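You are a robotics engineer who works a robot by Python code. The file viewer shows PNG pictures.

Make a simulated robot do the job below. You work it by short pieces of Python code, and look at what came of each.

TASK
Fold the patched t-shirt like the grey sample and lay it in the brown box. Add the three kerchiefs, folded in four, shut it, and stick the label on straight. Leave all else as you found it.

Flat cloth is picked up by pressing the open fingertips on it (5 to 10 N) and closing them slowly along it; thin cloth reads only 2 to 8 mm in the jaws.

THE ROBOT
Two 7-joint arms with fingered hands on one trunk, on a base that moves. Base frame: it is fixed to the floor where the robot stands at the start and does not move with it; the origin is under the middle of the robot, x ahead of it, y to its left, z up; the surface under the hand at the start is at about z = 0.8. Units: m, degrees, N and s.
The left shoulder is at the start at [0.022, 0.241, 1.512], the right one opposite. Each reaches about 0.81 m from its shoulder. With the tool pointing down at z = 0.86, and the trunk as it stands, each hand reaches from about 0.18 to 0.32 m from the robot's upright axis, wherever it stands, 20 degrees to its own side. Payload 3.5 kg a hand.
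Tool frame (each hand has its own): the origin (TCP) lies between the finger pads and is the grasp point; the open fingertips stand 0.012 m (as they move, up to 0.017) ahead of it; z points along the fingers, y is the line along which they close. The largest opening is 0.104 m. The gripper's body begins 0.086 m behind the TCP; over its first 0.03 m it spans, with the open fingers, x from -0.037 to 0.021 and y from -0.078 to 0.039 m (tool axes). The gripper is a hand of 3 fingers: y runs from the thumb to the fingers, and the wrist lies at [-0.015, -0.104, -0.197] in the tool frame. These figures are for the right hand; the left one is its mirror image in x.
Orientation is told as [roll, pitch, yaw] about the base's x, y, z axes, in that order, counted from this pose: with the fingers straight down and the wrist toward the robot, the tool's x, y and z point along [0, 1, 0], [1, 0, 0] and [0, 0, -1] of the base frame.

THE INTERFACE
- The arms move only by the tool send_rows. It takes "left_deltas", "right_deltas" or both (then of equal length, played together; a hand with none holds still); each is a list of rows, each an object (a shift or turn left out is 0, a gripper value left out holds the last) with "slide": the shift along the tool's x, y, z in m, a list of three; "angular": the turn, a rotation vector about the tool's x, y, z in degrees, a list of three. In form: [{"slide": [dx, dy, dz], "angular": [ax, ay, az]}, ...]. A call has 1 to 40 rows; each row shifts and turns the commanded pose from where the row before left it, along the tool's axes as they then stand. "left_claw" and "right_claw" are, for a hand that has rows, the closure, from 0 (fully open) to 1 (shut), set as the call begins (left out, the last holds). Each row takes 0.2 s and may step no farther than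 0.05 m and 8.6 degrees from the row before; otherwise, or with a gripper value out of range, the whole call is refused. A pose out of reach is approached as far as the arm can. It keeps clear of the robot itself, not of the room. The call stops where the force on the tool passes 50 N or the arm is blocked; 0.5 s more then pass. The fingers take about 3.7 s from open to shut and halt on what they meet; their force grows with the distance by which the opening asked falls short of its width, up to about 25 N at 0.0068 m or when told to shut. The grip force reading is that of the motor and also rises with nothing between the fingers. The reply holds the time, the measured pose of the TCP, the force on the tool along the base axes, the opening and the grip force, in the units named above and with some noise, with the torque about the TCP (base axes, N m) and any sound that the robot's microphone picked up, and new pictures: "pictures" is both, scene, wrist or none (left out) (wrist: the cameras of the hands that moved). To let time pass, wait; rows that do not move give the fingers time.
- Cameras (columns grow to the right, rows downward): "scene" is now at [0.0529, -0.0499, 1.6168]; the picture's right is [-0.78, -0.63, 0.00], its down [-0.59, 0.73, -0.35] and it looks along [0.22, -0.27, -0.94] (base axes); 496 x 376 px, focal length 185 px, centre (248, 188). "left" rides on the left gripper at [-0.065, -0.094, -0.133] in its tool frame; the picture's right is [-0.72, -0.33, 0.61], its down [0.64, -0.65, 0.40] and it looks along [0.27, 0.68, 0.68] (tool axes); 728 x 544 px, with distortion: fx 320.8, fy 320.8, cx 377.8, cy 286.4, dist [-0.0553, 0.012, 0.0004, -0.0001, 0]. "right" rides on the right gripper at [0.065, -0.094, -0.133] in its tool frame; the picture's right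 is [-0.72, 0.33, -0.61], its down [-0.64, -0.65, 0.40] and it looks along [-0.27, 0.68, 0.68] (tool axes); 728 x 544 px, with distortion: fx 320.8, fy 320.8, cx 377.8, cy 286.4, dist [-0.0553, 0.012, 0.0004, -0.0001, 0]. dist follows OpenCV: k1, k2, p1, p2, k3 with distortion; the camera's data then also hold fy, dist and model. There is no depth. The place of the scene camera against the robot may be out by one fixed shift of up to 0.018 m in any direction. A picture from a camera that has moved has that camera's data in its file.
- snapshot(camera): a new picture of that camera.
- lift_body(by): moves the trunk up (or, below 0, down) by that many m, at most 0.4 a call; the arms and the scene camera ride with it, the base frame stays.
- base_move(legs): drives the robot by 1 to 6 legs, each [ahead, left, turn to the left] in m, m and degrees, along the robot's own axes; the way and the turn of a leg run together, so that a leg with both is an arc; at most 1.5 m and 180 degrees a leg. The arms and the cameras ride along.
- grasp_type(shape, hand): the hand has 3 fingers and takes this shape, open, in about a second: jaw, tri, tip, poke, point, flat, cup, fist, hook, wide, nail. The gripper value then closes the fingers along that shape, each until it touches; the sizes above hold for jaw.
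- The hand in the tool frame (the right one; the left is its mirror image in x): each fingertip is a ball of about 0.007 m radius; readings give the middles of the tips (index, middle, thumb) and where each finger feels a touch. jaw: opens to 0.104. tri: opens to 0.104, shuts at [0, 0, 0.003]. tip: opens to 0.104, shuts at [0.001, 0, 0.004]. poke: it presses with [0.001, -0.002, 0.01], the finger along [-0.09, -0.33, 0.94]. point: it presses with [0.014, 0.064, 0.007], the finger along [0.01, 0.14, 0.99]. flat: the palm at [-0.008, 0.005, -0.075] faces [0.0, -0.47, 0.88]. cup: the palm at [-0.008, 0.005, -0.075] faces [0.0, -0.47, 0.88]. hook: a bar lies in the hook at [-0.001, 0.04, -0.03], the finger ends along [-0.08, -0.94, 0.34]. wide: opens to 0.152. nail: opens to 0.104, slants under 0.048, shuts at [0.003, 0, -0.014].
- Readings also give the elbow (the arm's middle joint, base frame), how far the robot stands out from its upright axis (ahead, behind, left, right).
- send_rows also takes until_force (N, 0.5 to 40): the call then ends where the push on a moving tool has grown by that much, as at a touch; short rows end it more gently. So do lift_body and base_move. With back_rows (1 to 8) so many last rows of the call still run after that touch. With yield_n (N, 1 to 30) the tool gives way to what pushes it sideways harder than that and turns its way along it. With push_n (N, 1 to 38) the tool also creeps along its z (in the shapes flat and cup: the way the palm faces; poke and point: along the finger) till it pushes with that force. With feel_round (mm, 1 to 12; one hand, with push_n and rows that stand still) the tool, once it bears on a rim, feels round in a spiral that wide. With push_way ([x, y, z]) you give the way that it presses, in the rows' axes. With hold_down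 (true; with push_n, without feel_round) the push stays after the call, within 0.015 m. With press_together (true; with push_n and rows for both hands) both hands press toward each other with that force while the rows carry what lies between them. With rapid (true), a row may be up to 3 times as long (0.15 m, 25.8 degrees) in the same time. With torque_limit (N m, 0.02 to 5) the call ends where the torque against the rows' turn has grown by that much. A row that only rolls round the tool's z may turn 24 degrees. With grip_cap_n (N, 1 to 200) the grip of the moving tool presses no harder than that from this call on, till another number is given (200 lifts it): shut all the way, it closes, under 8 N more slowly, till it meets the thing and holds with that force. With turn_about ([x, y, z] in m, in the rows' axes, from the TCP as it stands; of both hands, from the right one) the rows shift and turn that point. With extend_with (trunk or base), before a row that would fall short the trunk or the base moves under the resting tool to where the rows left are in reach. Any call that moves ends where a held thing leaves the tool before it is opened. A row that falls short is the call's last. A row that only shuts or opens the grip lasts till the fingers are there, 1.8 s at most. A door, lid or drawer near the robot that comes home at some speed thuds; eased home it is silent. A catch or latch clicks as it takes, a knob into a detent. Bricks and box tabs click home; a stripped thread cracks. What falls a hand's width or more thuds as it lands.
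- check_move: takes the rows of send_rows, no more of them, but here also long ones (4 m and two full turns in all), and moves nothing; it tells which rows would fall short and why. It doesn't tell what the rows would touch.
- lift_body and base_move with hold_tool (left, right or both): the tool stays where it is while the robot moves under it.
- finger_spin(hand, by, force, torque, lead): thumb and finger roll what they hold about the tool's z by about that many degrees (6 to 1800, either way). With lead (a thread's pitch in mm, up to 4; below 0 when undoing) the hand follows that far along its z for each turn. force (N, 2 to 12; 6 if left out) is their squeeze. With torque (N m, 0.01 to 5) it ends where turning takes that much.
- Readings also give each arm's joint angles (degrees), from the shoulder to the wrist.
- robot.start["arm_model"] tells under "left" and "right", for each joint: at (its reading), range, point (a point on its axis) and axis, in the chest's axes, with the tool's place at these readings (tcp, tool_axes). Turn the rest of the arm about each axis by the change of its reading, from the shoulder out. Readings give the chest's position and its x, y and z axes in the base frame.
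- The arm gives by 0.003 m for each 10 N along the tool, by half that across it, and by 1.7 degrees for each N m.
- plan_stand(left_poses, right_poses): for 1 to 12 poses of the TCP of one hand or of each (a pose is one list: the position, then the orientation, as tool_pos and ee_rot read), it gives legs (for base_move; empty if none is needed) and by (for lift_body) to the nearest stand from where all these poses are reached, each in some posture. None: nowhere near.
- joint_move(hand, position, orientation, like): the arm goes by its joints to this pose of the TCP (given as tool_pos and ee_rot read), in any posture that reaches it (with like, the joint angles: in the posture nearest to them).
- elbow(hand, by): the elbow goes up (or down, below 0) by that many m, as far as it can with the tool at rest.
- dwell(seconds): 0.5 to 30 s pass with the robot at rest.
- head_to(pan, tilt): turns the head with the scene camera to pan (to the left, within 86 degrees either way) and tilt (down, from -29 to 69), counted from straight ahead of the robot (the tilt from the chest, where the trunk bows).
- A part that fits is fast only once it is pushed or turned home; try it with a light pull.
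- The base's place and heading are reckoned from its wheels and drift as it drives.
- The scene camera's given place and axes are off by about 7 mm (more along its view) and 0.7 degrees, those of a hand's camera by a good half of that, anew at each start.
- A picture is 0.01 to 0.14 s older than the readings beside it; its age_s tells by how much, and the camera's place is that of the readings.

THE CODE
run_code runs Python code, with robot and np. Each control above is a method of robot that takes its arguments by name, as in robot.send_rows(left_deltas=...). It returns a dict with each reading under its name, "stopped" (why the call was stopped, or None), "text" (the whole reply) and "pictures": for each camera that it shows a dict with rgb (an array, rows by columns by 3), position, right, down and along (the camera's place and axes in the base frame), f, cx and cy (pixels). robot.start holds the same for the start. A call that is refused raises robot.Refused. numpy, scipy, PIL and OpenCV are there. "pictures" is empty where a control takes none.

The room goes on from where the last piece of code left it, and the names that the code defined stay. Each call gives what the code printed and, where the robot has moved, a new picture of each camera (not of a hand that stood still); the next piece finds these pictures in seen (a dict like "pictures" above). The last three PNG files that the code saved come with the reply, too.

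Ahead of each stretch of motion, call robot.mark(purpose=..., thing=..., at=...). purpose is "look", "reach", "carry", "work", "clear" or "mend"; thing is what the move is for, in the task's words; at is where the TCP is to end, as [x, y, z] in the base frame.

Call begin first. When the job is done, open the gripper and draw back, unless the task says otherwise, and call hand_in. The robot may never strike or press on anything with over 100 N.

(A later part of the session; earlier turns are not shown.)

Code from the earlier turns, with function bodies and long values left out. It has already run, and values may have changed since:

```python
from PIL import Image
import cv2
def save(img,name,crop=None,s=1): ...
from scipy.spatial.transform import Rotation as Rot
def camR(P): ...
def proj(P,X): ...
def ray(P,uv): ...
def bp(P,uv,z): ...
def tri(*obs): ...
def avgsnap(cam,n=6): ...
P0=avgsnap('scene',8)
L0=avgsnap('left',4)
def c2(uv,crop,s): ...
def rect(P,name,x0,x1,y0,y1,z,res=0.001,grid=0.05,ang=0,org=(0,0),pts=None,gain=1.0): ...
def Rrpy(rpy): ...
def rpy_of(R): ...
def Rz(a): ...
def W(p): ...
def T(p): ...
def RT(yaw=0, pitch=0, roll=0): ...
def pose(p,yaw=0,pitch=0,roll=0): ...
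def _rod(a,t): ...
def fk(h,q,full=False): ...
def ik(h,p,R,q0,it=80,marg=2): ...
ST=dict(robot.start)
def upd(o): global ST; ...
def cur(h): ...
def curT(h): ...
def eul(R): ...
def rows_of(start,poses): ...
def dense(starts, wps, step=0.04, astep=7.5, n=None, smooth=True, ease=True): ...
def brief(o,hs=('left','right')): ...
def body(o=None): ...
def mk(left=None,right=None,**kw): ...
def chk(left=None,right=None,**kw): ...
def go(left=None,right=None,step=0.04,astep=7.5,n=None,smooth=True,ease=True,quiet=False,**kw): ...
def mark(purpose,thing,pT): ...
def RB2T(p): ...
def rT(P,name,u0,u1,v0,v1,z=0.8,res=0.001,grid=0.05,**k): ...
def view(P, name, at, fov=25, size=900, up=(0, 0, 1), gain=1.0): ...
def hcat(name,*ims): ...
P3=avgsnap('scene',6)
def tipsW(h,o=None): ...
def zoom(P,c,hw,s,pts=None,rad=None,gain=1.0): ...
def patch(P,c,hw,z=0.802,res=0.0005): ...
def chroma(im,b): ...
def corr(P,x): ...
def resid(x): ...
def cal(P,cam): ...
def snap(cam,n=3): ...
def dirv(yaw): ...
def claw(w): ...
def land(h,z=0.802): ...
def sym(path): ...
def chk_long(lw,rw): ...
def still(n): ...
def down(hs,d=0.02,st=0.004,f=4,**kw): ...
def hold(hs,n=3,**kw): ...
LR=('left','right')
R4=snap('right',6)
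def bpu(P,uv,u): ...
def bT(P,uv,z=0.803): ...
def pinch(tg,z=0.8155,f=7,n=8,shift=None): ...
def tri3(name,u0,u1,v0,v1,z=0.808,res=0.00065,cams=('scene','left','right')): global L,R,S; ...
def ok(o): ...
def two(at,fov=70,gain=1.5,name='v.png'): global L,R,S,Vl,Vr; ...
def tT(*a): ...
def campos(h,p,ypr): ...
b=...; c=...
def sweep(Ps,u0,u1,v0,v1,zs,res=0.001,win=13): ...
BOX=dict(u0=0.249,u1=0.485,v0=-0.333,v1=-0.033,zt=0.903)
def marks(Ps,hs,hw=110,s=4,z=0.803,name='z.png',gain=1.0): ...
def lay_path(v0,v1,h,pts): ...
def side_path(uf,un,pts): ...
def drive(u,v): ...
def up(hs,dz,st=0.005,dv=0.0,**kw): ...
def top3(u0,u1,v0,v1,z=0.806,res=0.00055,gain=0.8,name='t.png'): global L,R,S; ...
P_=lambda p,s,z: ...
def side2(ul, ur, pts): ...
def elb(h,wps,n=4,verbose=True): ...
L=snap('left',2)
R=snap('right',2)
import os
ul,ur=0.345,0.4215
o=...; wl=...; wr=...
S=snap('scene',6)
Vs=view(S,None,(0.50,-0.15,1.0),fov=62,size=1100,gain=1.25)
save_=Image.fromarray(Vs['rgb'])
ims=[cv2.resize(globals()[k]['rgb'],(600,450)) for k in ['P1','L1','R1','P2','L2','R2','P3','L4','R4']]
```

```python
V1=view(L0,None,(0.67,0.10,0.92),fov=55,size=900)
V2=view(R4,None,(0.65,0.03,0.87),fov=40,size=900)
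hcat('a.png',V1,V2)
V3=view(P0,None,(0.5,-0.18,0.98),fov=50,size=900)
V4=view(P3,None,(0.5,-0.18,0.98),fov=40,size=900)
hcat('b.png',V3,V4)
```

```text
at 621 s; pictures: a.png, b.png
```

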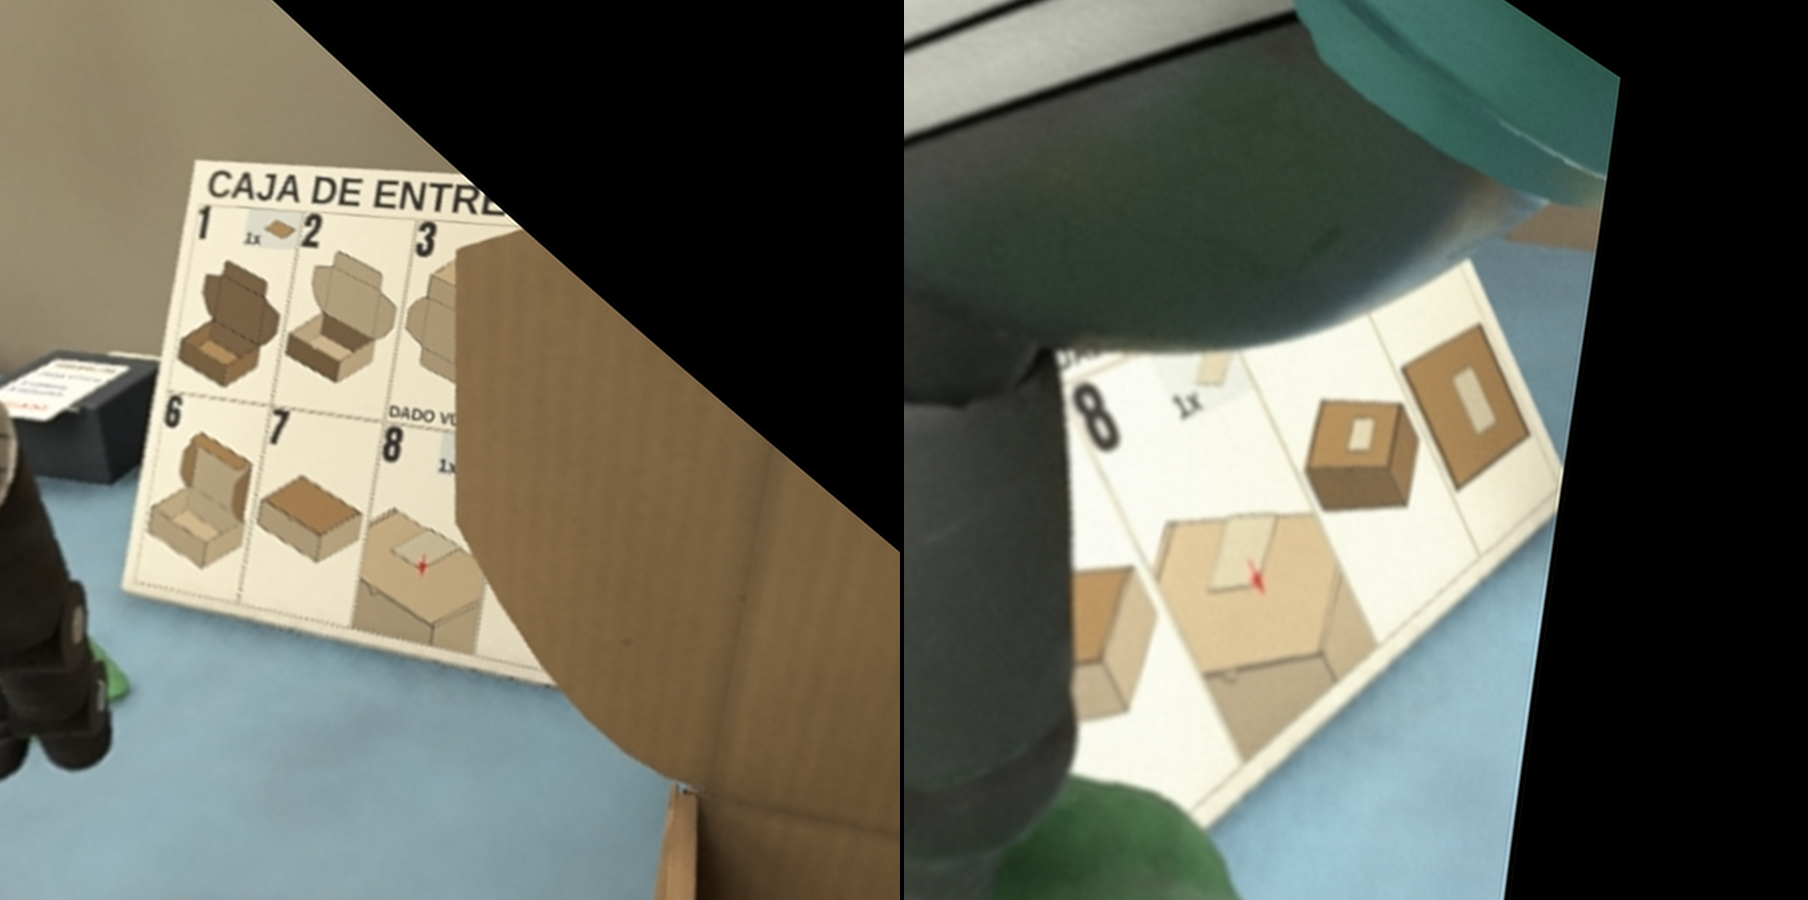

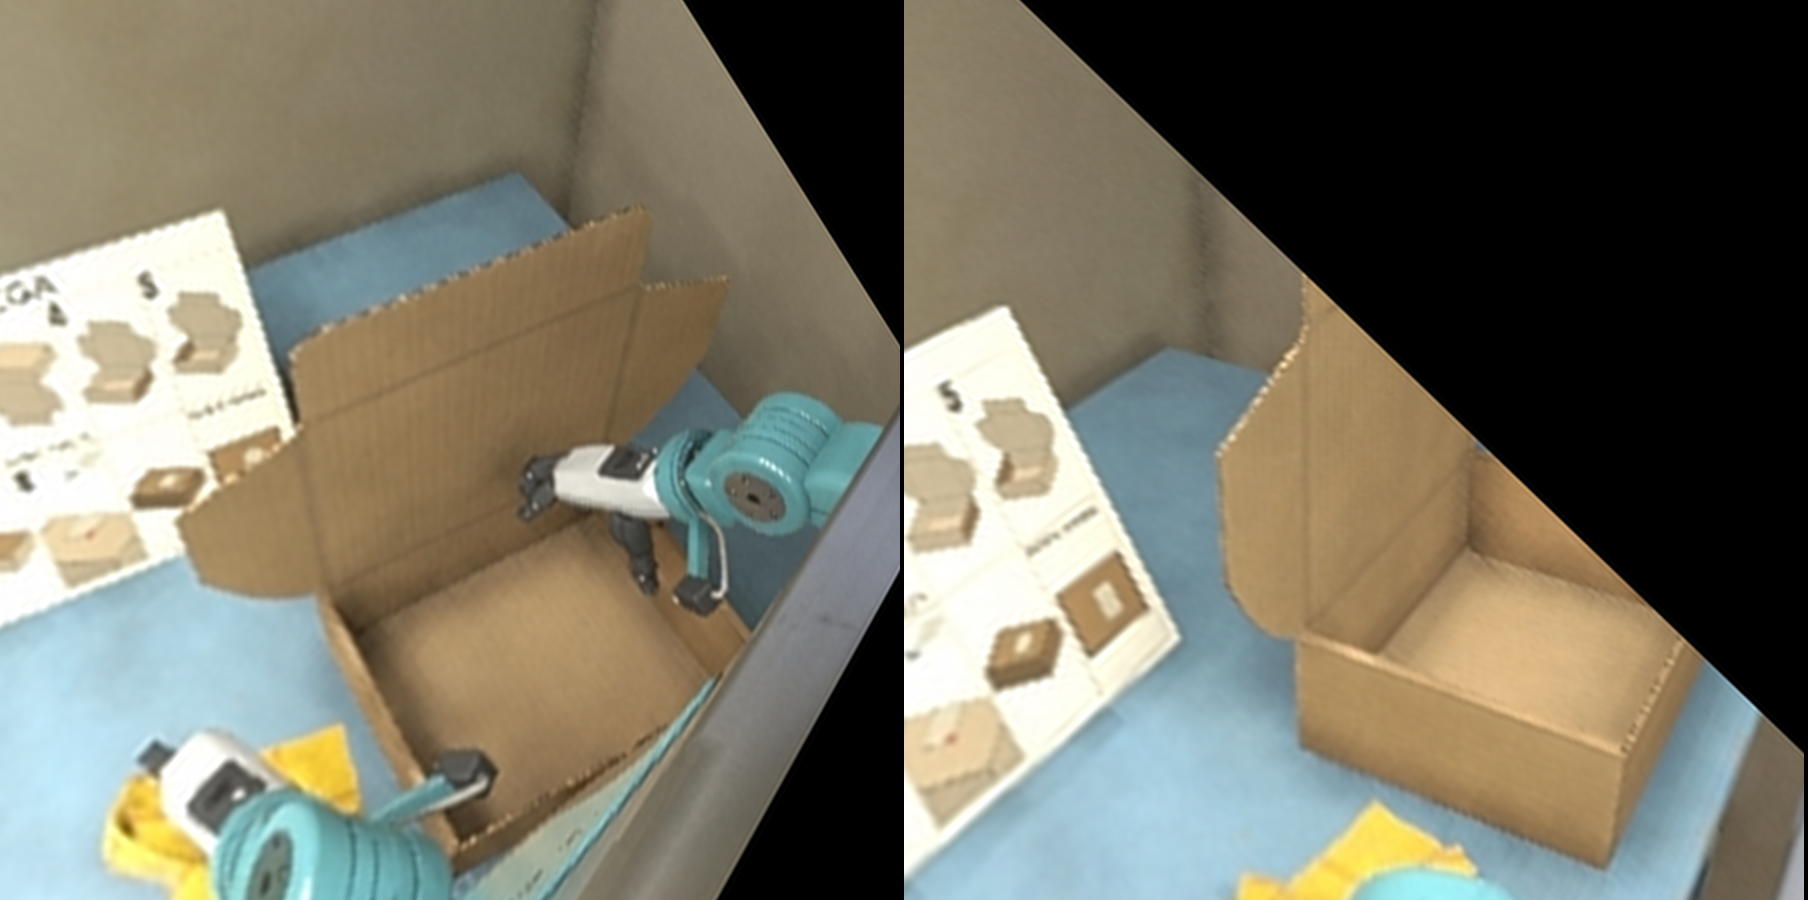

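```python
BA=1.8; H0=np.array([0.498,-0.1415,0.902])
def Bx(): 
    c,s=np.cos(np.radians(BA)),np.sin(np.radians(BA)); return np.array([[c,-s,0],[s,c,0],[0,0,1]])
def B2T(p): return H0+Bx()@np.array(p,float)
def T2B(p): return Bx().T@(np.array(p,float)-H0)
def lidpt(th,r,y,n=0.0):
    # th: opening angle (0 shut); r along lid from the hinge; y to the left; n out of the lid's inner face
    t=np.radians(th); e=np.array([-np.cos(t),0,np.sin(t)]); nn=np.array([-np.sin(t),0,-np.cos(t)])
    return B2T(e*r+nn*n+np.array([0,y,0]))
def onlid(P,uv,th):
    o_=T(P['position']); d=T(P['along']+(uv[0]-P['cx'])/P['f']*P['right']+(uv[1]-P['cy'])/P['f']*P['down'])
    t=np.radians(th); nn=Bx()@np.array([-np.sin(t),0,-np.cos(t)]); e=Bx()@np.array([-np.cos(t),0,np.sin(t)])
    X=o_+d*((H0-o_)@nn)/(d@nn); return np.round([(X-H0)@e,T2B(X)[1]],3)
for th in (95,100,105,110,115):
    print(th,[onlid(Vs,uv,th) for uv in [(737,638),(765,360),(305,391),(320,250),(750,231),(897,408),(757,372),(313,402)]])
def rlid(P,name,th,res=0.0007,gain=1.2):
    rs=np.arange(0.36,-0.05,-res); ys=np.arange(0.28,-0.28,-res); Rr,Y=np.meshgrid(rs,ys,indexing='ij')
    p0=lidpt(th,0,0); e=lidpt(th,1,0)-p0; ey=lidpt(th,0,1)-p0
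    X=(p0+Rr[...,None]*e+Y[...,None]*ey).reshape(-1,3)@np.array([W([1,0,0]),W([0,1,0]),W([0,0,1])])
    q=(proj(P,X)-0.5).astype(np.float32).reshape(*Rr.shape,2); im=np.clip(cv2.remap(P['rgb'],q[...,0],q[...,1],cv2.INTER_CUBIC)*gain,0,255).astype(np.uint8).copy()
    for r in np.arange(0,0.36,0.05):
        i=int((0.36-r)/res); cv2.line(im,(0,i),(im.shape[1],i),(255,0,0),1); cv2.putText(im,'%.2f'%r,(2,i-2),0,0.4,(255,0,0))
    for y in np.arange(-0.25,0.26,0.05):
        j=int((0.28-y)/res); cv2.line(im,(j,0),(j,im.shape[0]),(255,0,0),1); cv2.putText(im,'%.2f'%y,(j+2,12),0,0.4,(255,0,0))
    if name: Image.fromarray(im).save(name)
    return im
rlid(S,'a.png',105);
```

```text
95 [array([-0.003, -0.154]), array([ 0.223, -0.148]), array([0.223, 0.137]), array([0.305, 0.116]), array([ 0.304, -0.129]), array([ 0.183, -0.244]), array([ 0.216, -0.143]), array([0.215, 0.133])]
100 [array([-0.003, -0.153]), array([ 0.216, -0.155]), array([0.216, 0.14 ]), array([0.299, 0.119]), array([ 0.298, -0.138]), array([ 0.176, -0.253]), array([ 0.208, -0.15 ]), array([0.208, 0.136])]
105 [array([-0.003, -0.153]), array([ 0.211, -0.162]), array([0.21 , 0.142]), array([0.296, 0.121]), array([ 0.294, -0.147]), array([ 0.171, -0.261]), array([ 0.203, -0.157]), array([0.203, 0.138])]
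110 [array([-0.003, -0.153]), array([ 0.207, -0.169]), array([0.207, 0.145]), array([0.294, 0.124]), array([ 0.293, -0.156]), array([ 0.167, -0.269]), array([ 0.199, -0.163]), array([0.199, 0.141])]
115 [array([-0.003, -0.153]), array([ 0.206, -0.175]), array([0.205, 0.148]), array([0.295, 0.127]), array([ 0.294, -0.165]), array([ 0.165, -0.276]), array([ 0.197, -0.169]), array([0.197, 0.143])]
at 621 s; pictures: a.png
```

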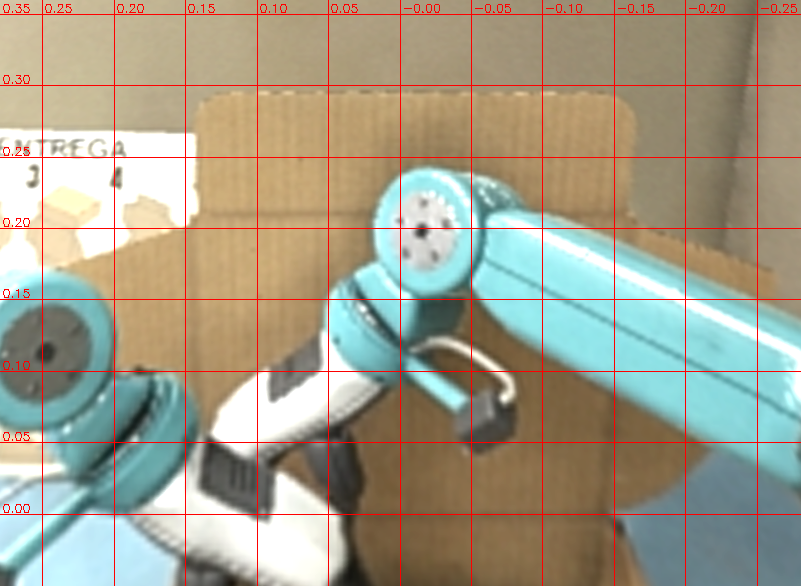

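```python
for th in (86,88,90,92):
    print(th,[onlid(Vs,uv,th) for uv in [(737,638),(765,360),(305,391),(320,250),(750,231),(897,408),(757,372),(313,402)]])
a=rlid(S,None,90)
H0s=H0.copy(); BAs=BA
# older frames: box then stood at another odometry offset
print('P3 side view:'); 
for uv in [(1303-904,637),(1303-904,340),(1622-904,750),(1218-904,455),(1225-904,585)]:
    print(uv, np.round(bT(V4,uv,0.903),3))
def onv(P,uv,v):
    o_=T(P['position']); d=T(P['along']+(uv[0]-P['cx'])/P['f']*P['right']+(uv[1]-P['cy'])/P['f']*P['down']); return o_+d*(v-o_[1])/d[1]
v0=bT(V4,(1303-904,637),0.903)[1]
for uv in [(1303-904,637),(1307-904,335),(1303-904,275)]: print(np.round(onv(V4,uv,v0-0.01),3))
b=rlid(L,None,90,gain=1.6); c=rlid(R,None,90,gain=1.6)
hcat('a.png',a,b,c)
```

```text
86 [array([-0.004, -0.154]), array([ 0.243, -0.133]), array([0.242, 0.131]), array([0.323, 0.11 ]), array([ 0.322, -0.111]), array([ 0.202, -0.226]), array([ 0.235, -0.129]), array([0.235, 0.128])]
88 [array([-0.004, -0.154]), array([ 0.238, -0.136]), array([0.237, 0.132]), array([0.318, 0.111]), array([ 0.317, -0.115]), array([ 0.197, -0.23 ]), array([ 0.23 , -0.133]), array([0.23 , 0.129])]
90 [array([-0.004, -0.154]), array([ 0.233, -0.14 ]), array([0.232, 0.134]), array([0.314, 0.113]), array([ 0.312, -0.119]), array([ 0.192, -0.234]), array([ 0.225, -0.136]), array([0.225, 0.13 ])]
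92 [array([-0.003, -0.154]), array([ 0.229, -0.143]), array([0.228, 0.135]), array([0.31 , 0.114]), array([ 0.309, -0.123]), array([ 0.188, -0.238]), array([ 0.221, -0.139]), array([0.221, 0.132])]
P3 side view:
(399, 637) [[ 0.471 -0.052  0.903]]
(399, 340) [[ 0.716 -0.465  0.903]]
(718, 750) [[ 0.24  -0.053  0.903]]
(314, 455) [[ 0.662 -0.23   0.903]]
(321, 585) [[ 0.552 -0.076  0.903]]
Traceback (most recent call last):
  File "code180", line 12, in <module>
    v0=bT(V4,(1303-904,637),0.903)[1]
       ~~~~~~~~~~~~~~~~~~~~~~~~~~~^^^
IndexError: index 1 is out of bounds for axis 0 with size 1
at 621 s; pictures: none, as the robot has not moved
```

```python
v0=bT(V4,(1303-904,637),0.903)[0][1]
for uv in [(1303-904,637),(1307-904,335),(1303-904,275)]: print(np.round(onv(V4,uv,v0-0.01),3))
a=rlid(S,None,90);b=rlid(L,None,90,gain=1.6); c=rlid(R,None,90,gain=1.6)
hcat('a.png',a,b,c)
```

```text
[ 0.477 -0.062  0.893]
[ 0.468 -0.062  1.132]
[ 0.47  -0.062  1.171]
at 621 s; pictures: none, as the robot has not moved
```

View /workdir/runs/start0/a.png

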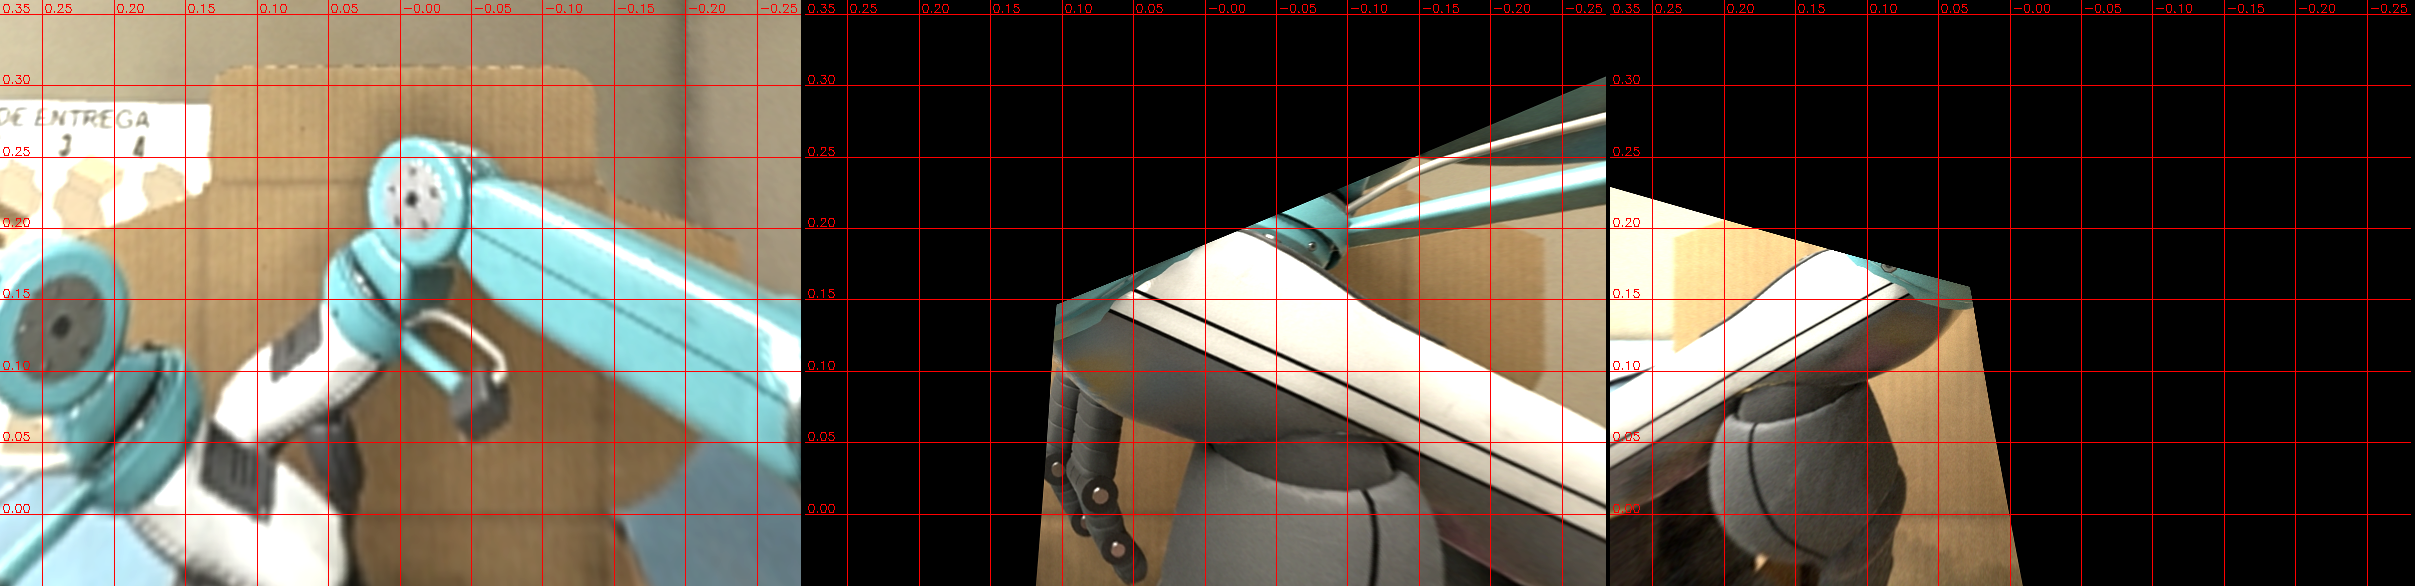

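```python
am=robot.start['arm_model']
for h in LR: print(h,[ (j['range']) for j in am[h]['joints']] if 'joints' in am[h] else am[h])
body()
```

```text
['save', 'camR', 'proj', 'ray', 'bp', 'tri', 'rect', 'avgsnap', 'c2', '_src', 'Rrpy', 'rpy_of', 'Rz', 'W', 'T', 'RT', 'pose', 'least_squares', '_rod', 'fk', 'ik', 'ok', 'upd', 'cur', 'curT', 'eul', 'rows_of', 'dense', 'brief', 'body', 'mk', 'chk', 'go', 'mark', 'RB2T', 'rT', 'view', 'hcat', 'tipsW', 'zoom', 'patch', 'chroma', 'corr', 'resid', 'cal', 'snap', 'dirv', 'claw', 'land', 'sym', 'chk_long', 'still', 'down', 'hold', 'bpu', 'bT', 'pinch', 'tri3', 'f', 'two', 'tT', 'campos', 'sweep', 'marks', 'lay_path', 'side_path', 'drive', 'up', 'top3', 'P_', 'side2', 'elb', 'Bx', 'B2T', 'T2B', 'lidpt', 'onlid', 'rlid', 'onv']
left {'at': [3.73, 1.54, -63.82, 97.56, -29.46, -81.29, 64.58], 'range': [[-66.0, 170.0], [-23.0, 147.0], [-147.0, 147.0], [2.0, 144.0], [-164.0, 164.0], [-115.0, 115.0], [-172.0, 172.0]], 'point': [[0.02, 0.1735, 0.0], [0.02, 0.2405, 0.0], [0.0259, 0.2429, -0.0903], [0.0523, 0.2228, -0.3007], [0.0941, 0.1407, -0.317], [0.1754, -0.0284, -0.2913], [0.2087, -0.0283, -0.3351]], 'axis': [[0.0, -1.0, 0.0], [0.9979, 0.0, 0.0651], [-0.065, -0.0268, 0.9975], [-0.8947, -0.4411, -0.0702], [-0.4295, 0.8928, -0.1359], [-0.7187, -0.429, -0.5471], [-0.6055, -0.0005, 0.7958]], 'slides': [False, False, False, False, False, False, False], 'tcp': [0.2808, -0.0433, -0.4881], 'tool_axes': [[-0.0001, 1.0, 0.0006], [1.0, 0.0001, 0.0046], [0.0046, 0.0006, -1.0]]}
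right {'at': [-34.23, 25.71, 6.1, 100.29, 27.84, -30.39, -1.81], 'range': [[-66.0, 170.0], [-23.0, 147.0], [-147.0, 147.0], [2.0, 144.0], [-164.0, 164.0], [-115.0, 115.0], [-172.0, 172.0]], 'point': [[0.02, -0.1735, 0.0], [0.02, -0.2405, 0.0], [-0.0259, -0.2798, -0.0674], [-0.1085, -0.3741, -0.2396], [-0.0361, -0.3883, -0.2972], [0.139, -0.3915, -0.3691], [0.1723, -0.3916, -0.4129]], 'axis': [[0.0, -1.0, 0.0], [-0.8267, 0.0, 0.5626], [-0.5069, -0.4337, -0.7449], [0.1548, -0.8959, 0.4164], [0.9249, -0.0168, -0.3799], [-0.0254, -0.9995, -0.0177], [0.6059, -0.0013, -0.7956]], 'slides': [False, False, False, False, False, False, False], 'tcp': [0.2444, -0.3767, -0.5659], 'tool_axes': [[0.0003, 1.0, -0.0014], [1.0, -0.0002, 0.0051], [0.0051, -0.0014, -1.0]]}
base T [-0.108 -0.106  0.   ] hd 2.3 chest T [-0.076 -0.107  1.272] axes [[0.9269, -0.3664, -0.0808], [0.3676, 0.93, 0.0], [0.0751, -0.0297, 0.9967]] travel [-0.366, 0.388] out [0.59, 0.24, 0.43, 0.33] elbows [0.199 0.269 1.207] [ 0.233 -0.35   1.155]
at 621 s; pictures: none, as the robot has not moved
```

```python
print('wall/floor',np.round(bT(S,np.array([[326.,268],[327,310]]),0.0),3),'table right edge',np.round(bT(S,np.array([[376.,251],[345,160]]),0.801),3))
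WM=np.array([W([1,0,0]),W([0,1,0]),W([0,0,1])]).T   # T -> base
def RBx(zt,yt):
    # tool z and y given in the box frame -> base rotation
    z=np.array(zt,float); z/=np.linalg.norm(z); y=np.array(yt,float); y-=z*(y@z); y/=np.linalg.norm(y)
    return WM@Bx()@np.stack([np.cross(y,z),y,z],1)
def rotB(ax,a): return Rot.from_rotvec(np.radians(a)*np.array(ax,float)).as_matrix()
LL=0.232; YC=0.136
def lidax(th):
    t=np.radians(th); return np.array([-np.cos(t),0,np.sin(t)]),np.array([-np.sin(t),0,-np.cos(t)])
def topf(th,ph):
    e,nn=lidax(th); p=np.radians(ph); return e*LL, e*np.cos(p)+nn*np.sin(p), e*np.sin(p)-nn*np.cos(p)   # crease, direction, outer normal
def dustf(th,ph,s):
    e,nn=lidax(th); p=np.radians(ph); ey=np.array([0,s,0.]); return ey*YC, ey*np.cos(p)+nn*np.sin(p), ey*np.sin(p)-nn*np.cos(p), e
def handpts(h,p,Rb,w):
    m=-1 if h=='left' else 1; a=w/2+0.007; caps=[]
    for x in (0.006,-0.011):
        t=(x,a,0.004); mid=(x*1.5,0.55*a+0.028,-0.04); kn=(x*1.8,0.024,-0.09)
        caps+=[(t,mid,0.007,0.011),(mid,kn,0.011,0.013)]
    caps+=[((0,-a,0.003),(0,-0.55*a-0.028,-0.035),0.007,0.013),((0,-0.55*a-0.028,-0.035),(-0.004,-0.055,-0.10),0.013,0.02)]
    for x in (0.003,-0.018): caps+=[((x,0.015,-0.10),(x*0.5-0.01,-0.075,-0.17),0.02,0.03)]
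    caps+=[((-0.015,-0.08,-0.175),(-0.015,-0.104,-0.197),0.04,0.045),((0.065,-0.094,-0.133),(0.02,-0.10,-0.18),0.022,0.012)]
    P=[];Rd=[]
    for a_,b_,r0,r1 in caps:
        for s in np.linspace(0,1,6):
            q=np.array(a_)*(1-s)+np.array(b_)*s; q[0]*=m; P.append(q); Rd.append(r0*(1-s)+r1*s)
    return np.array(p)+np.array(P)@(WM.T@Rb).T,np.array(Rd)
DW=lambda r: np.interp(r,[0.004,0.015,0.03,0.05,0.09,0.193,0.225],[0.008,0.035,0.055,0.075,0.10,0.10,0.0])
def boxpts(th,pt,pl,pr,st=0.005):
    out={}; e,nn=lidax(th); ys=np.arange(-0.135,0.1351,st)
    out['lid']=np.array([e*r+[0,y,0] for r in np.arange(0,LL+1e-6,st) for y in ys])
    c,d,_=topf(th,pt); out['top']=np.array([c+d*w+[0,y,0] for w in np.arange(0,0.0801,st) for y in ys])
    for nm,s,ph in (('dl',1,pl),('dr',-1,pr)):
        c,d,_,_=dustf(th,ph,s); out[nm]=np.array([c+e*r+d*w for r in np.arange(0.005,0.225,st) for w in np.r_[np.arange(0,DW(r),st),DW(r)]])
    out['rim']=np.array([[u,y,z] for u in np.arange(-0.236,0.001,st) for y in (-0.149,-0.14,0.14,0.149) for z in (0,-0.03,-0.06)]+[[-0.236,y,z] for y in np.arange(-0.15,0.15,st) for z in (0,-0.03,-0.06)])
    return {k:H0+v@Bx().T for k,v in out.items()}
from scipy.spatial import cKDTree
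def clear(h,p,Rb,w,bp_):
    P,Rd=handpts(h,p,Rb,w); return {k:(round(float((cKDTree(v).query(P)[0]-Rd).min()),3),int((cKDTree(v).query(P)[0]-Rd).argmin()//6)) for k,v in bp_.items()}
def hh(pl,Rl,wl_,pr,Rr,wr_):
    A,ra=handpts('left',pl,Rl,wl_);B,rb=handpts('right',pr,Rr,wr_); return round(float((np.linalg.norm(A[:,None]-B[None],axis=2)-ra[:,None]-rb[None]).min()),3)
def elb2(h,wps,dz=0,du=0,n=6,q=None,start=None,verbose=True):
    C=np.array(ST['chest position'])+W([du,0,dz]); A=np.array(ST['chest axes']).T
    q=np.array(ST[h+'_joint angles'],float); p0,R0=cur(h); p0=p0+W([du,0,dz]); out=[]
    for p,o_ in wps:
        p1=W(p); R1=o_ if np.ndim(o_)==2 else RT(*o_); rv=Rot.from_matrix(R1@R0.T).as_rotvec()
        for k in range(1,n+1):
            q,e=ik(h,A.T@(p0+(p1-p0)*k/n-C),A.T@Rot.from_rotvec(rv*k/n).as_matrix()@R0,q)
        pts=fk(h,q,True)[2]; E=T(C+A@pts[3]); Wr=T(C+A@pts[5]); out.append(E)
        if verbose: print(np.round(p,3),'elbow',np.round(E,3),'wrist',np.round(Wr,3),'q',np.round(q).astype(int),'err',round(e,4))
        p0,R0=p1,R1
def Rtop(pitch,roll=0,yaw=0): return RT(BA+yaw,pitch,roll)
def top_pinch(ph,pitch,y=0.04,w=0.06,th=90,roll=-15):
    c,d,no=topf(th,ph); return (B2T(c+d*w+[0,y,0]),Rtop(pitch,roll))
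def top_push(ph,pitch,wd,y=0.04,w=0.06,th=90,roll=-15):
    c,d,no=topf(th,ph); Rb=Rtop(pitch,roll); tip=B2T(c+d*w+no*0.009+[0,y,0]); return (tip-WM.T@Rb@np.array([0,wd/2+0.007,0.004]),Rb)
def Rdust(s,inw,dn):
    # fingers point 'inw' degrees inward from straight back and 'dn' degrees down; thumb inside
    a=np.radians(inw); d=np.radians(dn)
    return RBx([np.cos(a)*np.cos(d),-s*np.sin(a)*np.cos(d),-np.sin(d)],[np.sin(a),s*np.cos(a),0])
def dust_pinch(s,ph,inw,dn,r=0.14,w=0.078,th=90):
    c,d,no,e=dustf(th,ph,s); return (B2T(c+e*r+d*w),Rdust(s,inw,dn))
WL=[((0.36,-0.06,1.08),(-45,10,-10)),((0.43,-0.09,1.235),(0,20,-15)),(top_pinch(0,15)[0]+[0,0,0.04],Rtop(15,-15)),top_pinch(0,15),top_pinch(30,38),top_pinch(65,70),top_push(100,62,0.04),top_push(130,55,0.04)]
WR=[((0.42,-0.2,1.03),(60,0,10)),((0.42,-0.38,1.08),Rdust(-1,80,40)),dust_pinch(-1,0,80,40,w=0.125,r=0.17),dust_pinch(-1,0,80,40),dust_pinch(-1,30,55,38),dust_pinch(-1,60,30,35)]
for dz in (0,0.14):
    print('dz',dz); elb2('left',WL,dz); elb2('right',WR,dz)
```

```text
wall/floor [[ 0.32  -0.65   0.   ]
 [ 0.07  -0.606  0.   ]] table right edge [[ 0.203 -0.503  0.801]
 [ 0.597 -0.507  0.801]]
dz 0
[ 0.36 -0.06  1.08] elbow [0.174 0.32  1.281] wrist [0.298 0.071 1.251] q [ 98  41 -98 113  74 -38  36] err 0.0
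[ 0.43  -0.09   1.235] elbow [0.205 0.247 1.348] wrist [ 0.268 -0.024  1.375] q [110  25 -88 109  50 -74  92] err 0.0
[ 0.497 -0.102  1.234] elbow [0.22  0.206 1.345] wrist [ 0.345 -0.041  1.387] q [109  17 -88  87  57 -68  80] err 0.0
[ 0.497 -0.102  1.194] elbow [0.223 0.21  1.326] wrist [ 0.345 -0.041  1.347] q [105  18 -90  89  53 -66  84] err 0.0001
[ 0.467 -0.102  1.186] elbow [0.221 0.231 1.299] wrist [ 0.267 -0.043  1.269] q [101  22 -97 111  16 -75 105] err 0.0
[ 0.442 -0.103  1.159] elbow [0.225 0.213 1.235] wrist [ 0.229 -0.044  1.125] q [  90   18 -114  112  -33  -92  118] err 0.0
[ 0.42  -0.103  1.11 ] elbow [0.222 0.213 1.214] wrist [ 0.204 -0.044  1.106] q [  86   18 -115  115  -29  -93  118] err 0.0001
[ 0.426 -0.103  1.082] elbow [0.22  0.216 1.209] wrist [ 0.211 -0.044  1.104] q [  85   18 -113  113  -24  -89  119] err 0.0001
[ 0.42 -0.2   1.03] elbow [ 0.199 -0.491  1.168] wrist [ 0.41  -0.315  1.222] q [ 68  35 -59  87  85 -69 -13] err 0.0
[ 0.42 -0.38  1.08] elbow [ 0.035 -0.631  1.206] wrist [ 0.294 -0.524  1.195] q [ 40  75 -40 107  93 -31  45] err 0.0001
[ 0.506 -0.402  1.072] elbow [ 0.104 -0.587  1.166] wrist [ 0.38  -0.547  1.187] q [ 51  58 -40  81  97 -44  28] err 0.0
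[ 0.505 -0.355  1.042] elbow [ 0.109 -0.577  1.151] wrist [ 0.378 -0.5    1.157] q [ 49  55 -44  85  88 -38  37] err 0.0002
[ 0.465 -0.346  1.042] elbow [ 0.063 -0.592  1.13 ] wrist [ 0.288 -0.427  1.152] q [ 33  59 -36 114  28 -46 106] err 0.0
[ 0.436 -0.319  1.042] elbow [ 0.07  -0.528  1.058] wrist [ 0.236 -0.319  1.143] q [ 27  41 -37 127  -6 -81 127] err 0.0
dz 0.14
[ 0.36 -0.06  1.08] elbow [0.17  0.307 1.329] wrist [0.298 0.071 1.251] q [ 77  38 -98 104  54 -29  36] err 0.0
[ 0.43  -0.09   1.235] elbow [0.205 0.244 1.326] wrist [ 0.268 -0.024  1.375] q [ 76  24 -76 113  22 -78  85] err 0.0
[ 0.497 -0.102  1.234] elbow [0.221 0.206 1.341] wrist [ 0.345 -0.041  1.387] q [ 80  17 -75  91  31 -71  78] err 0.0
[ 0.497 -0.102  1.194] elbow [0.216 0.206 1.321] wrist [ 0.345 -0.041  1.347] q [ 76  17 -77  90  26 -67  80] err 0.0001
[ 0.467 -0.102  1.186] elbow [0.189 0.226 1.273] wrist [ 0.267 -0.043  1.269] q [ 66  21 -84 104 -12 -70  95] err 0.0
[ 0.442 -0.103  1.159] elbow [0.155 0.21  1.216] wrist [ 0.229 -0.044  1.125] q [ 54  18 -96  91 -64 -74 117] err 0.0
[ 0.42  -0.103  1.11 ] elbow [0.141 0.211 1.202] wrist [ 0.204 -0.044  1.106] q [ 50  19 -97  92 -60 -74 117] err 0.0001
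[ 0.426 -0.103  1.082] elbow [0.141 0.209 1.201] wrist [ 0.211 -0.044  1.104] q [ 50  18 -95  91 -53 -71 117] err 0.0001
[ 0.42 -0.2   1.03] elbow [ 0.18  -0.47   1.252] wrist [ 0.41  -0.315  1.222] q [ 56  31 -62  75  82 -56 -26] err 0.0
[ 0.42 -0.38  1.08] elbow [ 0.039 -0.605  1.277] wrist [ 0.294 -0.524  1.195] q [ 26  64 -42  93 100 -21  21] err 0.0001
[ 0.506 -0.402  1.072] elbow [ 0.106 -0.55   1.247] wrist [ 0.38  -0.547  1.187] q [ 40  47 -38  64 106 -36   3] err 0.0
[ 0.505 -0.355  1.042] elbow [ 0.11  -0.533  1.23 ] wrist [ 0.378 -0.5    1.157] q [ 39  43 -42  66 102 -30   7] err 0.0001
[ 0.465 -0.346  1.042] elbow [ 0.025 -0.521  1.174] wrist [ 0.288 -0.427  1.152] q [ 14  38 -22  96  21 -31  85] err 0.0
[ 0.436 -0.319  1.042] elbow [-0.035 -0.381  1.109] wrist [ 0.236 -0.319  1.143] q [  1   8  -9 107 -23 -46 101] err 0.0
at 621 s; pictures: none, as the robot has not moved
```

```python
def dust_push(s,ph,inw,dn,wd,r=0.14,w=0.075,th=90):
    c,d,no,e=dustf(th,ph,s); Rb=Rdust(s,inw,dn); tip=B2T(c+e*r+d*w+no*0.009); return (tip-WM.T@Rb@np.array([0,wd/2+0.007,0.004]),Rb)
for dn in (55,62):
    r0=0.17
    pre=dust_pinch(-1,0,82,dn,r=r0,w=0.08); zt=(WM.T@pre[1])[:,2]
    WR=[((0.42,-0.2,1.16),(60,0,10)),((0.46,-0.35,1.15),Rdust(-1,90,dn+10)),(pre[0]-0.055*zt,pre[1]),pre,dust_pinch(-1,25,60,dn-5,r=r0,w=0.08),dust_pinch(-1,48,40,dn-10,r=r0,w=0.08),
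        dust_push(-1,80,48,40,0.035,r=0.155),dust_push(-1,120,58,30,0.035,r=0.15)]
    print('dn',dn); elb2('right',WR,0.15,-0.02)
    for (p,o_),ph,wd in zip(WR[2:],(0,0,25,48,80,120),(0.04,0.003,0.003,0.003,0.035,0.035)):
        print(ph,clear('right',p,o_,wd,boxpts(90,100,ph,ph)))
WL=[((0.40,-0.08,1.22),(-35,12,-12)),(top_pinch(0,15)[0]+[-0.012,0,0.045],Rtop(15,-15)),top_pinch(0,12),top_pinch(30,36),top_pinch(62,66),top_push(100,62,0.035),top_push(130,55,0.035)]
elb2('left',WL,0.15,-0.02)
for (p,o_),ph,wd in zip(WL[1:],(0,0,30,62,100,130),(0.04,0.003,0.003,0.003,0.035,0.035)):
    print(ph,clear('left',p,o_,wd,boxpts(90,ph,0,0)),hh(p,o_,wd,*pre,0.003))
```

```text
dn 55
[ 0.42 -0.2   1.16] elbow [ 0.185 -0.476  1.313] wrist [ 0.41  -0.315  1.352] q [ 68  32 -59  79  85 -68 -18] err 0.0
[ 0.46 -0.35  1.15] elbow [ 0.106 -0.569  1.31 ] wrist [ 0.359 -0.45   1.322] q [ 56  54 -52  91  68 -51  37] err 0.0
[ 0.501 -0.389  1.117] elbow [ 0.11  -0.555  1.29 ] wrist [ 0.384 -0.502  1.27 ] q [ 52  49 -48  73  80 -42  27] err 0.0
[ 0.505 -0.357  1.072] elbow [ 0.118 -0.533  1.269] wrist [ 0.387 -0.471  1.225] q [ 50  44 -50  69  76 -37  27] err 0.0001
[ 0.471 -0.351  1.072] elbow [ 0.064 -0.549  1.237] wrist [ 0.313 -0.424  1.213] q [ 33  47 -41  93  29 -40  85] err 0.0
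[ 0.445 -0.333  1.072] elbow [ 0.029 -0.508  1.183] wrist [ 0.263 -0.355  1.201] q [ 20  36 -31 106  -2 -58 110] err 0.0
[ 0.41  -0.288  1.06 ] elbow [ 0.001 -0.51   1.175] wrist [ 0.226 -0.344  1.175] q [ 13  36 -33 109  -5 -49 112] err 0.0002
[ 0.409 -0.241  1.054] elbow [-0.    -0.501  1.168] wrist [ 0.229 -0.342  1.14 ] q [ 13  34 -35 103  -5 -29 113] err 0.0003
0 {'lid': (0.104, 4), 'top': (0.101, 4), 'dl': (0.372, 4), 'dr': (0.027, 0), 'rim': (0.225, 4)}
0 {'lid': (0.069, 0), 'top': (0.087, 4), 'dl': (0.339, 0), 'dr': (0.001, 2), 'rim': (0.17, 2)}
25 {'lid': (0.068, 0), 'top': (0.067, 4), 'dl': (0.334, 4), 'dr': (0.001, 2), 'rim': (0.167, 2)}
48 {'lid': (0.068, 0), 'top': (0.042, 4), 'dl': (0.315, 9), 'dr': (0.001, 2), 'rim': (0.16, 2)}
80 {'lid': (0.066, 0), 'top': (0.048, 0), 'dl': (0.27, 4), 'dr': (-0.0, 0), 'rim': (0.14, 2)}
120 {'lid': (0.061, 0), 'top': (0.023, 1), 'dl': (0.162, 4), 'dr': (-0.001, 0), 'rim': (0.136, 2)}
dn 62
[ 0.42 -0.2   1.16] elbow [ 0.185 -0.476  1.313] wrist [ 0.41  -0.315  1.352] q [ 68  32 -59  79  85 -68 -18] err 0.0
[ 0.46 -0.35  1.15] elbow [ 0.114 -0.565  1.314] wrist [ 0.358 -0.429  1.333] q [ 58  52 -54  93  61 -56  41] err 0.0
[ 0.502 -0.383  1.121] elbow [ 0.118 -0.553  1.298] wrist [ 0.387 -0.477  1.288] q [ 55  49 -51  77  69 -46  35] err 0.0
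[ 0.505 -0.357  1.072] elbow [ 0.124 -0.532  1.276] wrist [ 0.389 -0.451  1.239] q [ 52  44 -53  72  65 -40  36] err 0.0001
[ 0.471 -0.351  1.072] elbow [ 0.08  -0.547  1.247] wrist [ 0.322 -0.407  1.229] q [ 38  47 -46  94  28 -48  85] err 0.0
[ 0.445 -0.333  1.072] elbow [ 0.058 -0.519  1.205] wrist [ 0.275 -0.344  1.218] q [ 28  39 -40 105   3 -66 111] err 0.0
[ 0.41  -0.288  1.06 ] elbow [ 0.014 -0.525  1.189] wrist [ 0.226 -0.344  1.175] q [ 17  40 -39 109  -7 -49 119] err 0.0
[ 0.409 -0.241  1.054] elbow [ 0.01  -0.513  1.179] wrist [ 0.229 -0.342  1.14 ] q [ 16  38 -40 103  -9 -30 121] err 0.0003
0 {'lid': (0.099, 4), 'top': (0.095, 4), 'dl': (0.367, 4), 'dr': (0.027, 2), 'rim': (0.226, 4)}
0 {'lid': (0.069, 0), 'top': (0.083, 4), 'dl': (0.339, 0), 'dr': (0.001, 2), 'rim': (0.171, 2)}
25 {'lid': (0.068, 0), 'top': (0.063, 4), 'dl': (0.328, 9), 'dr': (0.001, 2), 'rim': (0.168, 2)}
48 {'lid': (0.067, 0), 'top': (0.038, 4), 'dl': (0.301, 9), 'dr': (0.001, 2), 'rim': (0.161, 2)}
80 {'lid': (0.066, 0), 'top': (0.048, 0), 'dl': (0.27, 4), 'dr': (-0.0, 0), 'rim': (0.14, 2)}
120 {'lid': (0.061, 0), 'top': (0.023, 1), 'dl': (0.162, 4), 'dr': (-0.001, 0), 'rim': (0.136, 2)}
[ 0.4  -0.08  1.22] elbow [0.177 0.287 1.42 ] wrist [0.316 0.047 1.384] q [ 95  34 -98 101  65 -36  47] err 0.0
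[ 0.485 -0.102  1.239] elbow [0.208 0.209 1.406] wrist [ 0.333 -0.041  1.392] q [ 92  18 -92  89  38 -62  89] err 0.0
[ 0.497 -0.102  1.194] elbow [0.209 0.197 1.385] wrist [ 0.354 -0.04   1.355] q [ 88  15 -93  82  38 -57  87] err 0.0001
[ 0.467 -0.102  1.186] elbow [0.194 0.219 1.338] wrist [ 0.27  -0.043  1.275] q [ 79  20 -99  98  -4 -67 108] err 0.0
[ 0.444 -0.103  1.162] elbow [0.172 0.197 1.272] wrist [ 0.229 -0.044  1.143] q [  67   15 -109   89  -49  -80  125] err 0.0
[ 0.421 -0.103  1.113] elbow [0.159 0.192 1.251] wrist [ 0.205 -0.044  1.108] q [  62   14 -111   87  -50  -81  127] err 0.0001
[ 0.428 -0.103  1.084] elbow [0.158 0.191 1.249] wrist [ 0.213 -0.044  1.106] q [  62   14 -110   85  -44  -76  128] err 0.0001
0 {'lid': (0.097, 4), 'top': (0.023, 2), 'dl': (0.139, 2), 'dr': (0.202, 4), 'rim': (0.335, 4)} 0.218
0 {'lid': (0.051, 4), 'top': (0.001, 4), 'dl': (0.103, 2), 'dr': (0.177, 0), 'rim': (0.294, 2)} 0.198
30 {'lid': (0.05, 2), 'top': (0.001, 4), 'dl': (0.102, 2), 'dr': (0.176, 0), 'rim': (0.287, 4)} 0.198
62 {'lid': (0.049, 2), 'top': (0.001, 4), 'dl': (0.1, 2), 'dr': (0.175, 0), 'rim': (0.198, 8)} 0.217
100 {'lid': (0.051, 2), 'top': (0.001, 2), 'dl': (0.097, 2), 'dr': (0.174, 0), 'rim': (0.168, 8)} 0.223
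130 {'lid': (0.042, 2), 'top': (-0.001, 2), 'dl': (0.089, 2), 'dr': (0.171, 0), 'rim': (0.164, 8)} 0.23
at 621 s; pictures: none, as the robot has not moved
```

```python
def elb2(h,wps,dz=0,du=0,dv=0,n=6,verbose=True):
    sh=W([du,dv,dz]); C=np.array(ST['chest position'])+sh; A=np.array(ST['chest axes']).T
    q=np.array(ST[h+'_joint angles'],float); p0,R0=cur(h); p0=p0+sh; out=[]
    for p,o_ in wps:
        p1=W(p); R1=o_ if np.ndim(o_)==2 else RT(*o_); rv=Rot.from_matrix(R1@R0.T).as_rotvec()
        for k in range(1,n+1):
            q,e=ik(h,A.T@(p0+(p1-p0)*k/n-C),A.T@Rot.from_rotvec(rv*k/n).as_matrix()@R0,q)
        pts=fk(h,q,True)[2]; E=T(C+A@pts[3]); Wr=T(C+A@pts[5]); out.append(E)
        if verbose: print(np.round(p,3),'elbow',np.round(E,3),'wrist',np.round(Wr,3),'q',np.round(q).astype(int),'err',round(e,4))
        p0,R0=p1,R1
dn=60
pre=dust_pinch(-1,0,82,dn,r=r0,w=0.08); zt=(WM.T@pre[1])[:,2]
WR=[((0.42,-0.15,1.14),(60,0,10)),((0.46,-0.33,1.15),Rdust(-1,95,dn+10)),(pre[0]-0.055*zt,pre[1]),pre,dust_pinch(-1,25,60,dn-5,r=r0,w=0.08),dust_pinch(-1,48,40,dn-10,r=r0,w=0.08),
        dust_push(-1,80,48,40,0.035,r=0.155),dust_push(-1,120,58,30,0.035,r=0.15)]
for dz,dv in ((0.15,0.11),(0.10,0.13)):
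    print(dz,dv); elb2('right',WR,dz,-0.02,dv)
yl=0.07
WL=[((0.40,-0.02,1.22),(-35,12,-12)),(top_pinch(0,15,yl)[0]+[-0.012,0,0.045],Rtop(15,-15)),top_pinch(0,12,yl),top_pinch(30,36,yl),top_pinch(62,66,yl),top_push(100,62,0.035,yl),top_push(130,55,0.035,yl)]
elb2('left',WL,0.15,-0.02,0.11)
```

```text
0.15 0.11
[ 0.42 -0.15  1.14] elbow [ 0.164 -0.397  1.308] wrist [ 0.41  -0.265  1.332] q [ 65  38 -57  78  90 -68 -26] err 0.0
[ 0.46 -0.33  1.15] elbow [ 0.091 -0.477  1.327] wrist [ 0.366 -0.423  1.33 ] q [ 57  59 -50  80  83 -53  13] err 0.0
[ 0.502 -0.385  1.12 ] elbow [ 0.109 -0.457  1.309] wrist [ 0.386 -0.485  1.283] q [ 55  53 -46  58  92 -48   5] err 0.0
[ 0.505 -0.357  1.072] elbow [ 0.114 -0.44   1.288] wrist [ 0.389 -0.457  1.235] q [ 52  48 -47  56  91 -42   4] err 0.0001
[ 0.471 -0.351  1.072] elbow [ 0.056 -0.48   1.289] wrist [ 0.319 -0.412  1.225] q [ 39  59 -48  85  50 -32  70] err 0.0
[ 0.445 -0.333  1.072] elbow [ 0.023 -0.47   1.249] wrist [ 0.272 -0.347  1.213] q [ 23  55 -34 101  14 -49 110] err 0.0
[ 0.41  -0.288  1.06 ] elbow [-0.015 -0.471  1.236] wrist [ 0.226 -0.344  1.175] q [ 10  54 -30 105   4 -34 118] err 0.0
[ 0.409 -0.241  1.054] elbow [-0.013 -0.457  1.22 ] wrist [ 0.229 -0.342  1.14 ] q [ 11  50 -32  99   4 -15 117] err 0.0003
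0.1 0.13
[ 0.42 -0.15  1.14] elbow [ 0.165 -0.389  1.28 ] wrist [ 0.41  -0.265  1.332] q [ 69  41 -55  80  92 -74 -25] err 0.0
[ 0.46 -0.33  1.15] elbow [ 0.091 -0.465  1.298] wrist [ 0.366 -0.423  1.33 ] q [ 62  61 -49  80  86 -59  11] err 0.0
[ 0.502 -0.385  1.12 ] elbow [ 0.109 -0.447  1.282] wrist [ 0.386 -0.485  1.283] q [ 61  55 -46  59  93 -53   6] err 0.0
[ 0.505 -0.357  1.072] elbow [ 0.111 -0.436  1.261] wrist [ 0.389 -0.457  1.235] q [ 56  52 -47  59  92 -47   7] err 0.0001
[ 0.471 -0.351  1.072] elbow [ 0.051 -0.477  1.27 ] wrist [ 0.319 -0.412  1.225] q [ 45  65 -50  88  58 -35  67] err 0.0
[ 0.445 -0.333  1.072] elbow [ 0.027 -0.478  1.249] wrist [ 0.272 -0.347  1.213] q [ 31  65 -41 106  22 -50 113] err 0.0
[ 0.41  -0.288  1.06 ] elbow [-0.005 -0.485  1.244] wrist [ 0.226 -0.344  1.175] q [ 17  67 -37 111   9 -35 126] err 0.0
[ 0.409 -0.241  1.054] elbow [-0.007 -0.471  1.218] wrist [ 0.229 -0.342  1.14 ] q [ 15  61 -36 106   4 -18 127] err 0.0002
[ 0.4  -0.02  1.22] elbow [0.196 0.358 1.417] wrist [0.316 0.107 1.384] q [ 95  25 -97  98  61 -39  53] err 0.0
[ 0.484 -0.072  1.239] elbow [0.218 0.244 1.406] wrist [ 0.332 -0.011  1.392] q [ 92   3 -92  77  38 -63  90] err 0.0
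[ 0.496 -0.072  1.194] elbow [0.216 0.232 1.384] wrist [ 0.353 -0.01   1.355] q [ 88   1 -93  69  38 -58  88] err 0.0001
[ 0.466 -0.072  1.186] elbow [0.209 0.25  1.349] wrist [ 0.27  -0.013  1.275] q [  82    4 -103   87    0  -70  112] err 0.0
[ 0.443 -0.073  1.162] elbow [0.187 0.221 1.288] wrist [ 0.228 -0.014  1.143] q [  71   -1 -117   76  -38  -85  128] err 0.0
[ 0.42  -0.073  1.113] elbow [0.173 0.216 1.264] wrist [ 0.204 -0.014  1.108] q [  66   -2 -119   74  -38  -85  130] err 0.0001
[ 0.427 -0.073  1.084] elbow [0.171 0.216 1.261] wrist [ 0.212 -0.014  1.106] q [  65   -2 -118   72  -34  -80  131] err 0.0001
at 621 s; pictures: none, as the robot has not moved
```

```python
mark('reach',"brown box's lid flaps",(0.496,-0.072,1.194))
o=upd(robot.lift_body(by=0.15)); brief(o); body()
if not o['stopped']:
    x,y,hd=ST['robot x, y, heading']; b=T([x,y,0])
    o=drive(b[0],b[1]+0.11)
S=snap('scene',4);L=snap('left',2);R=snap('right',2)
ims=[]
for P in (S,L,R):
    rT(P,'t.png',0.2,0.56,-0.34,0.06,z=0.902,res=0.0007,gain=1.1); ims.append(np.array(Image.open('t.png')))
hcat('t.png',*ims)
hcat('a.png',rlid(S,None,90),rlid(L,None,90,gain=1.5),rlid(R,None,90,gain=1.5))
```

```text
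t=623.3 stopped=None
 left T=[ 0.3452 -0.0676  1.0992] ypr=[-88.2   2.7   0.2] F=[-0.1 -0.   0.2] w=0.0269 gf=0.0 q=[ 57  24 -63  84  84 -67 -43]
 right T=[ 0.421  -0.0679  1.0991] ypr=[92.  -3.2  0.1] F=[-0.1  0.4  0.7] w=0.0269 gf=0.1 q=[ 61  -2 -44  47  64 -79 -58]
 stops so far: 1
base T [-0.108 -0.106  0.   ] hd 2.3 chest T [-0.098 -0.108  1.422] axes [[0.9298, -0.3675, -0.0188], [0.3676, 0.93, 0.0], [0.0175, -0.0069, 0.9998]] travel [-0.516, 0.238] out [0.59, 0.24, 0.41, 0.3] elbows [0.154 0.239 1.273] [ 0.199 -0.305  1.29 ]
t=625.1 stopped=None
 left T=[0.3447 0.041  1.0998] ypr=[-88.1   2.6   0.2] F=[-0.1  0.4  0.3] w=0.0269 gf=0.0 q=[ 57  24 -63  84  84 -67 -43]
 right T=[0.4206 0.0409 1.0998] ypr=[92.  -3.2  0. ] F=[0.3 0.1 0.6] w=0.0269 gf=0.2 q=[ 61  -2 -44  47  64 -79 -58]
 stops so far: 1
base T [-0.104  0.002  0.   ] hd 2.2 chest T [-0.099  0.001  1.423] axes [[0.9302, -0.3666, -0.0185], [0.3667, 0.9304, 0.0006], [0.017, -0.0073, 0.9998]] travel [-0.517, 0.237] out [0.59, 0.24, 0.41, 0.3] elbows [0.154 0.348 1.273] [ 0.2   -0.196  1.29 ]
at 625 s; pictures: scene, right, left, t.png
```

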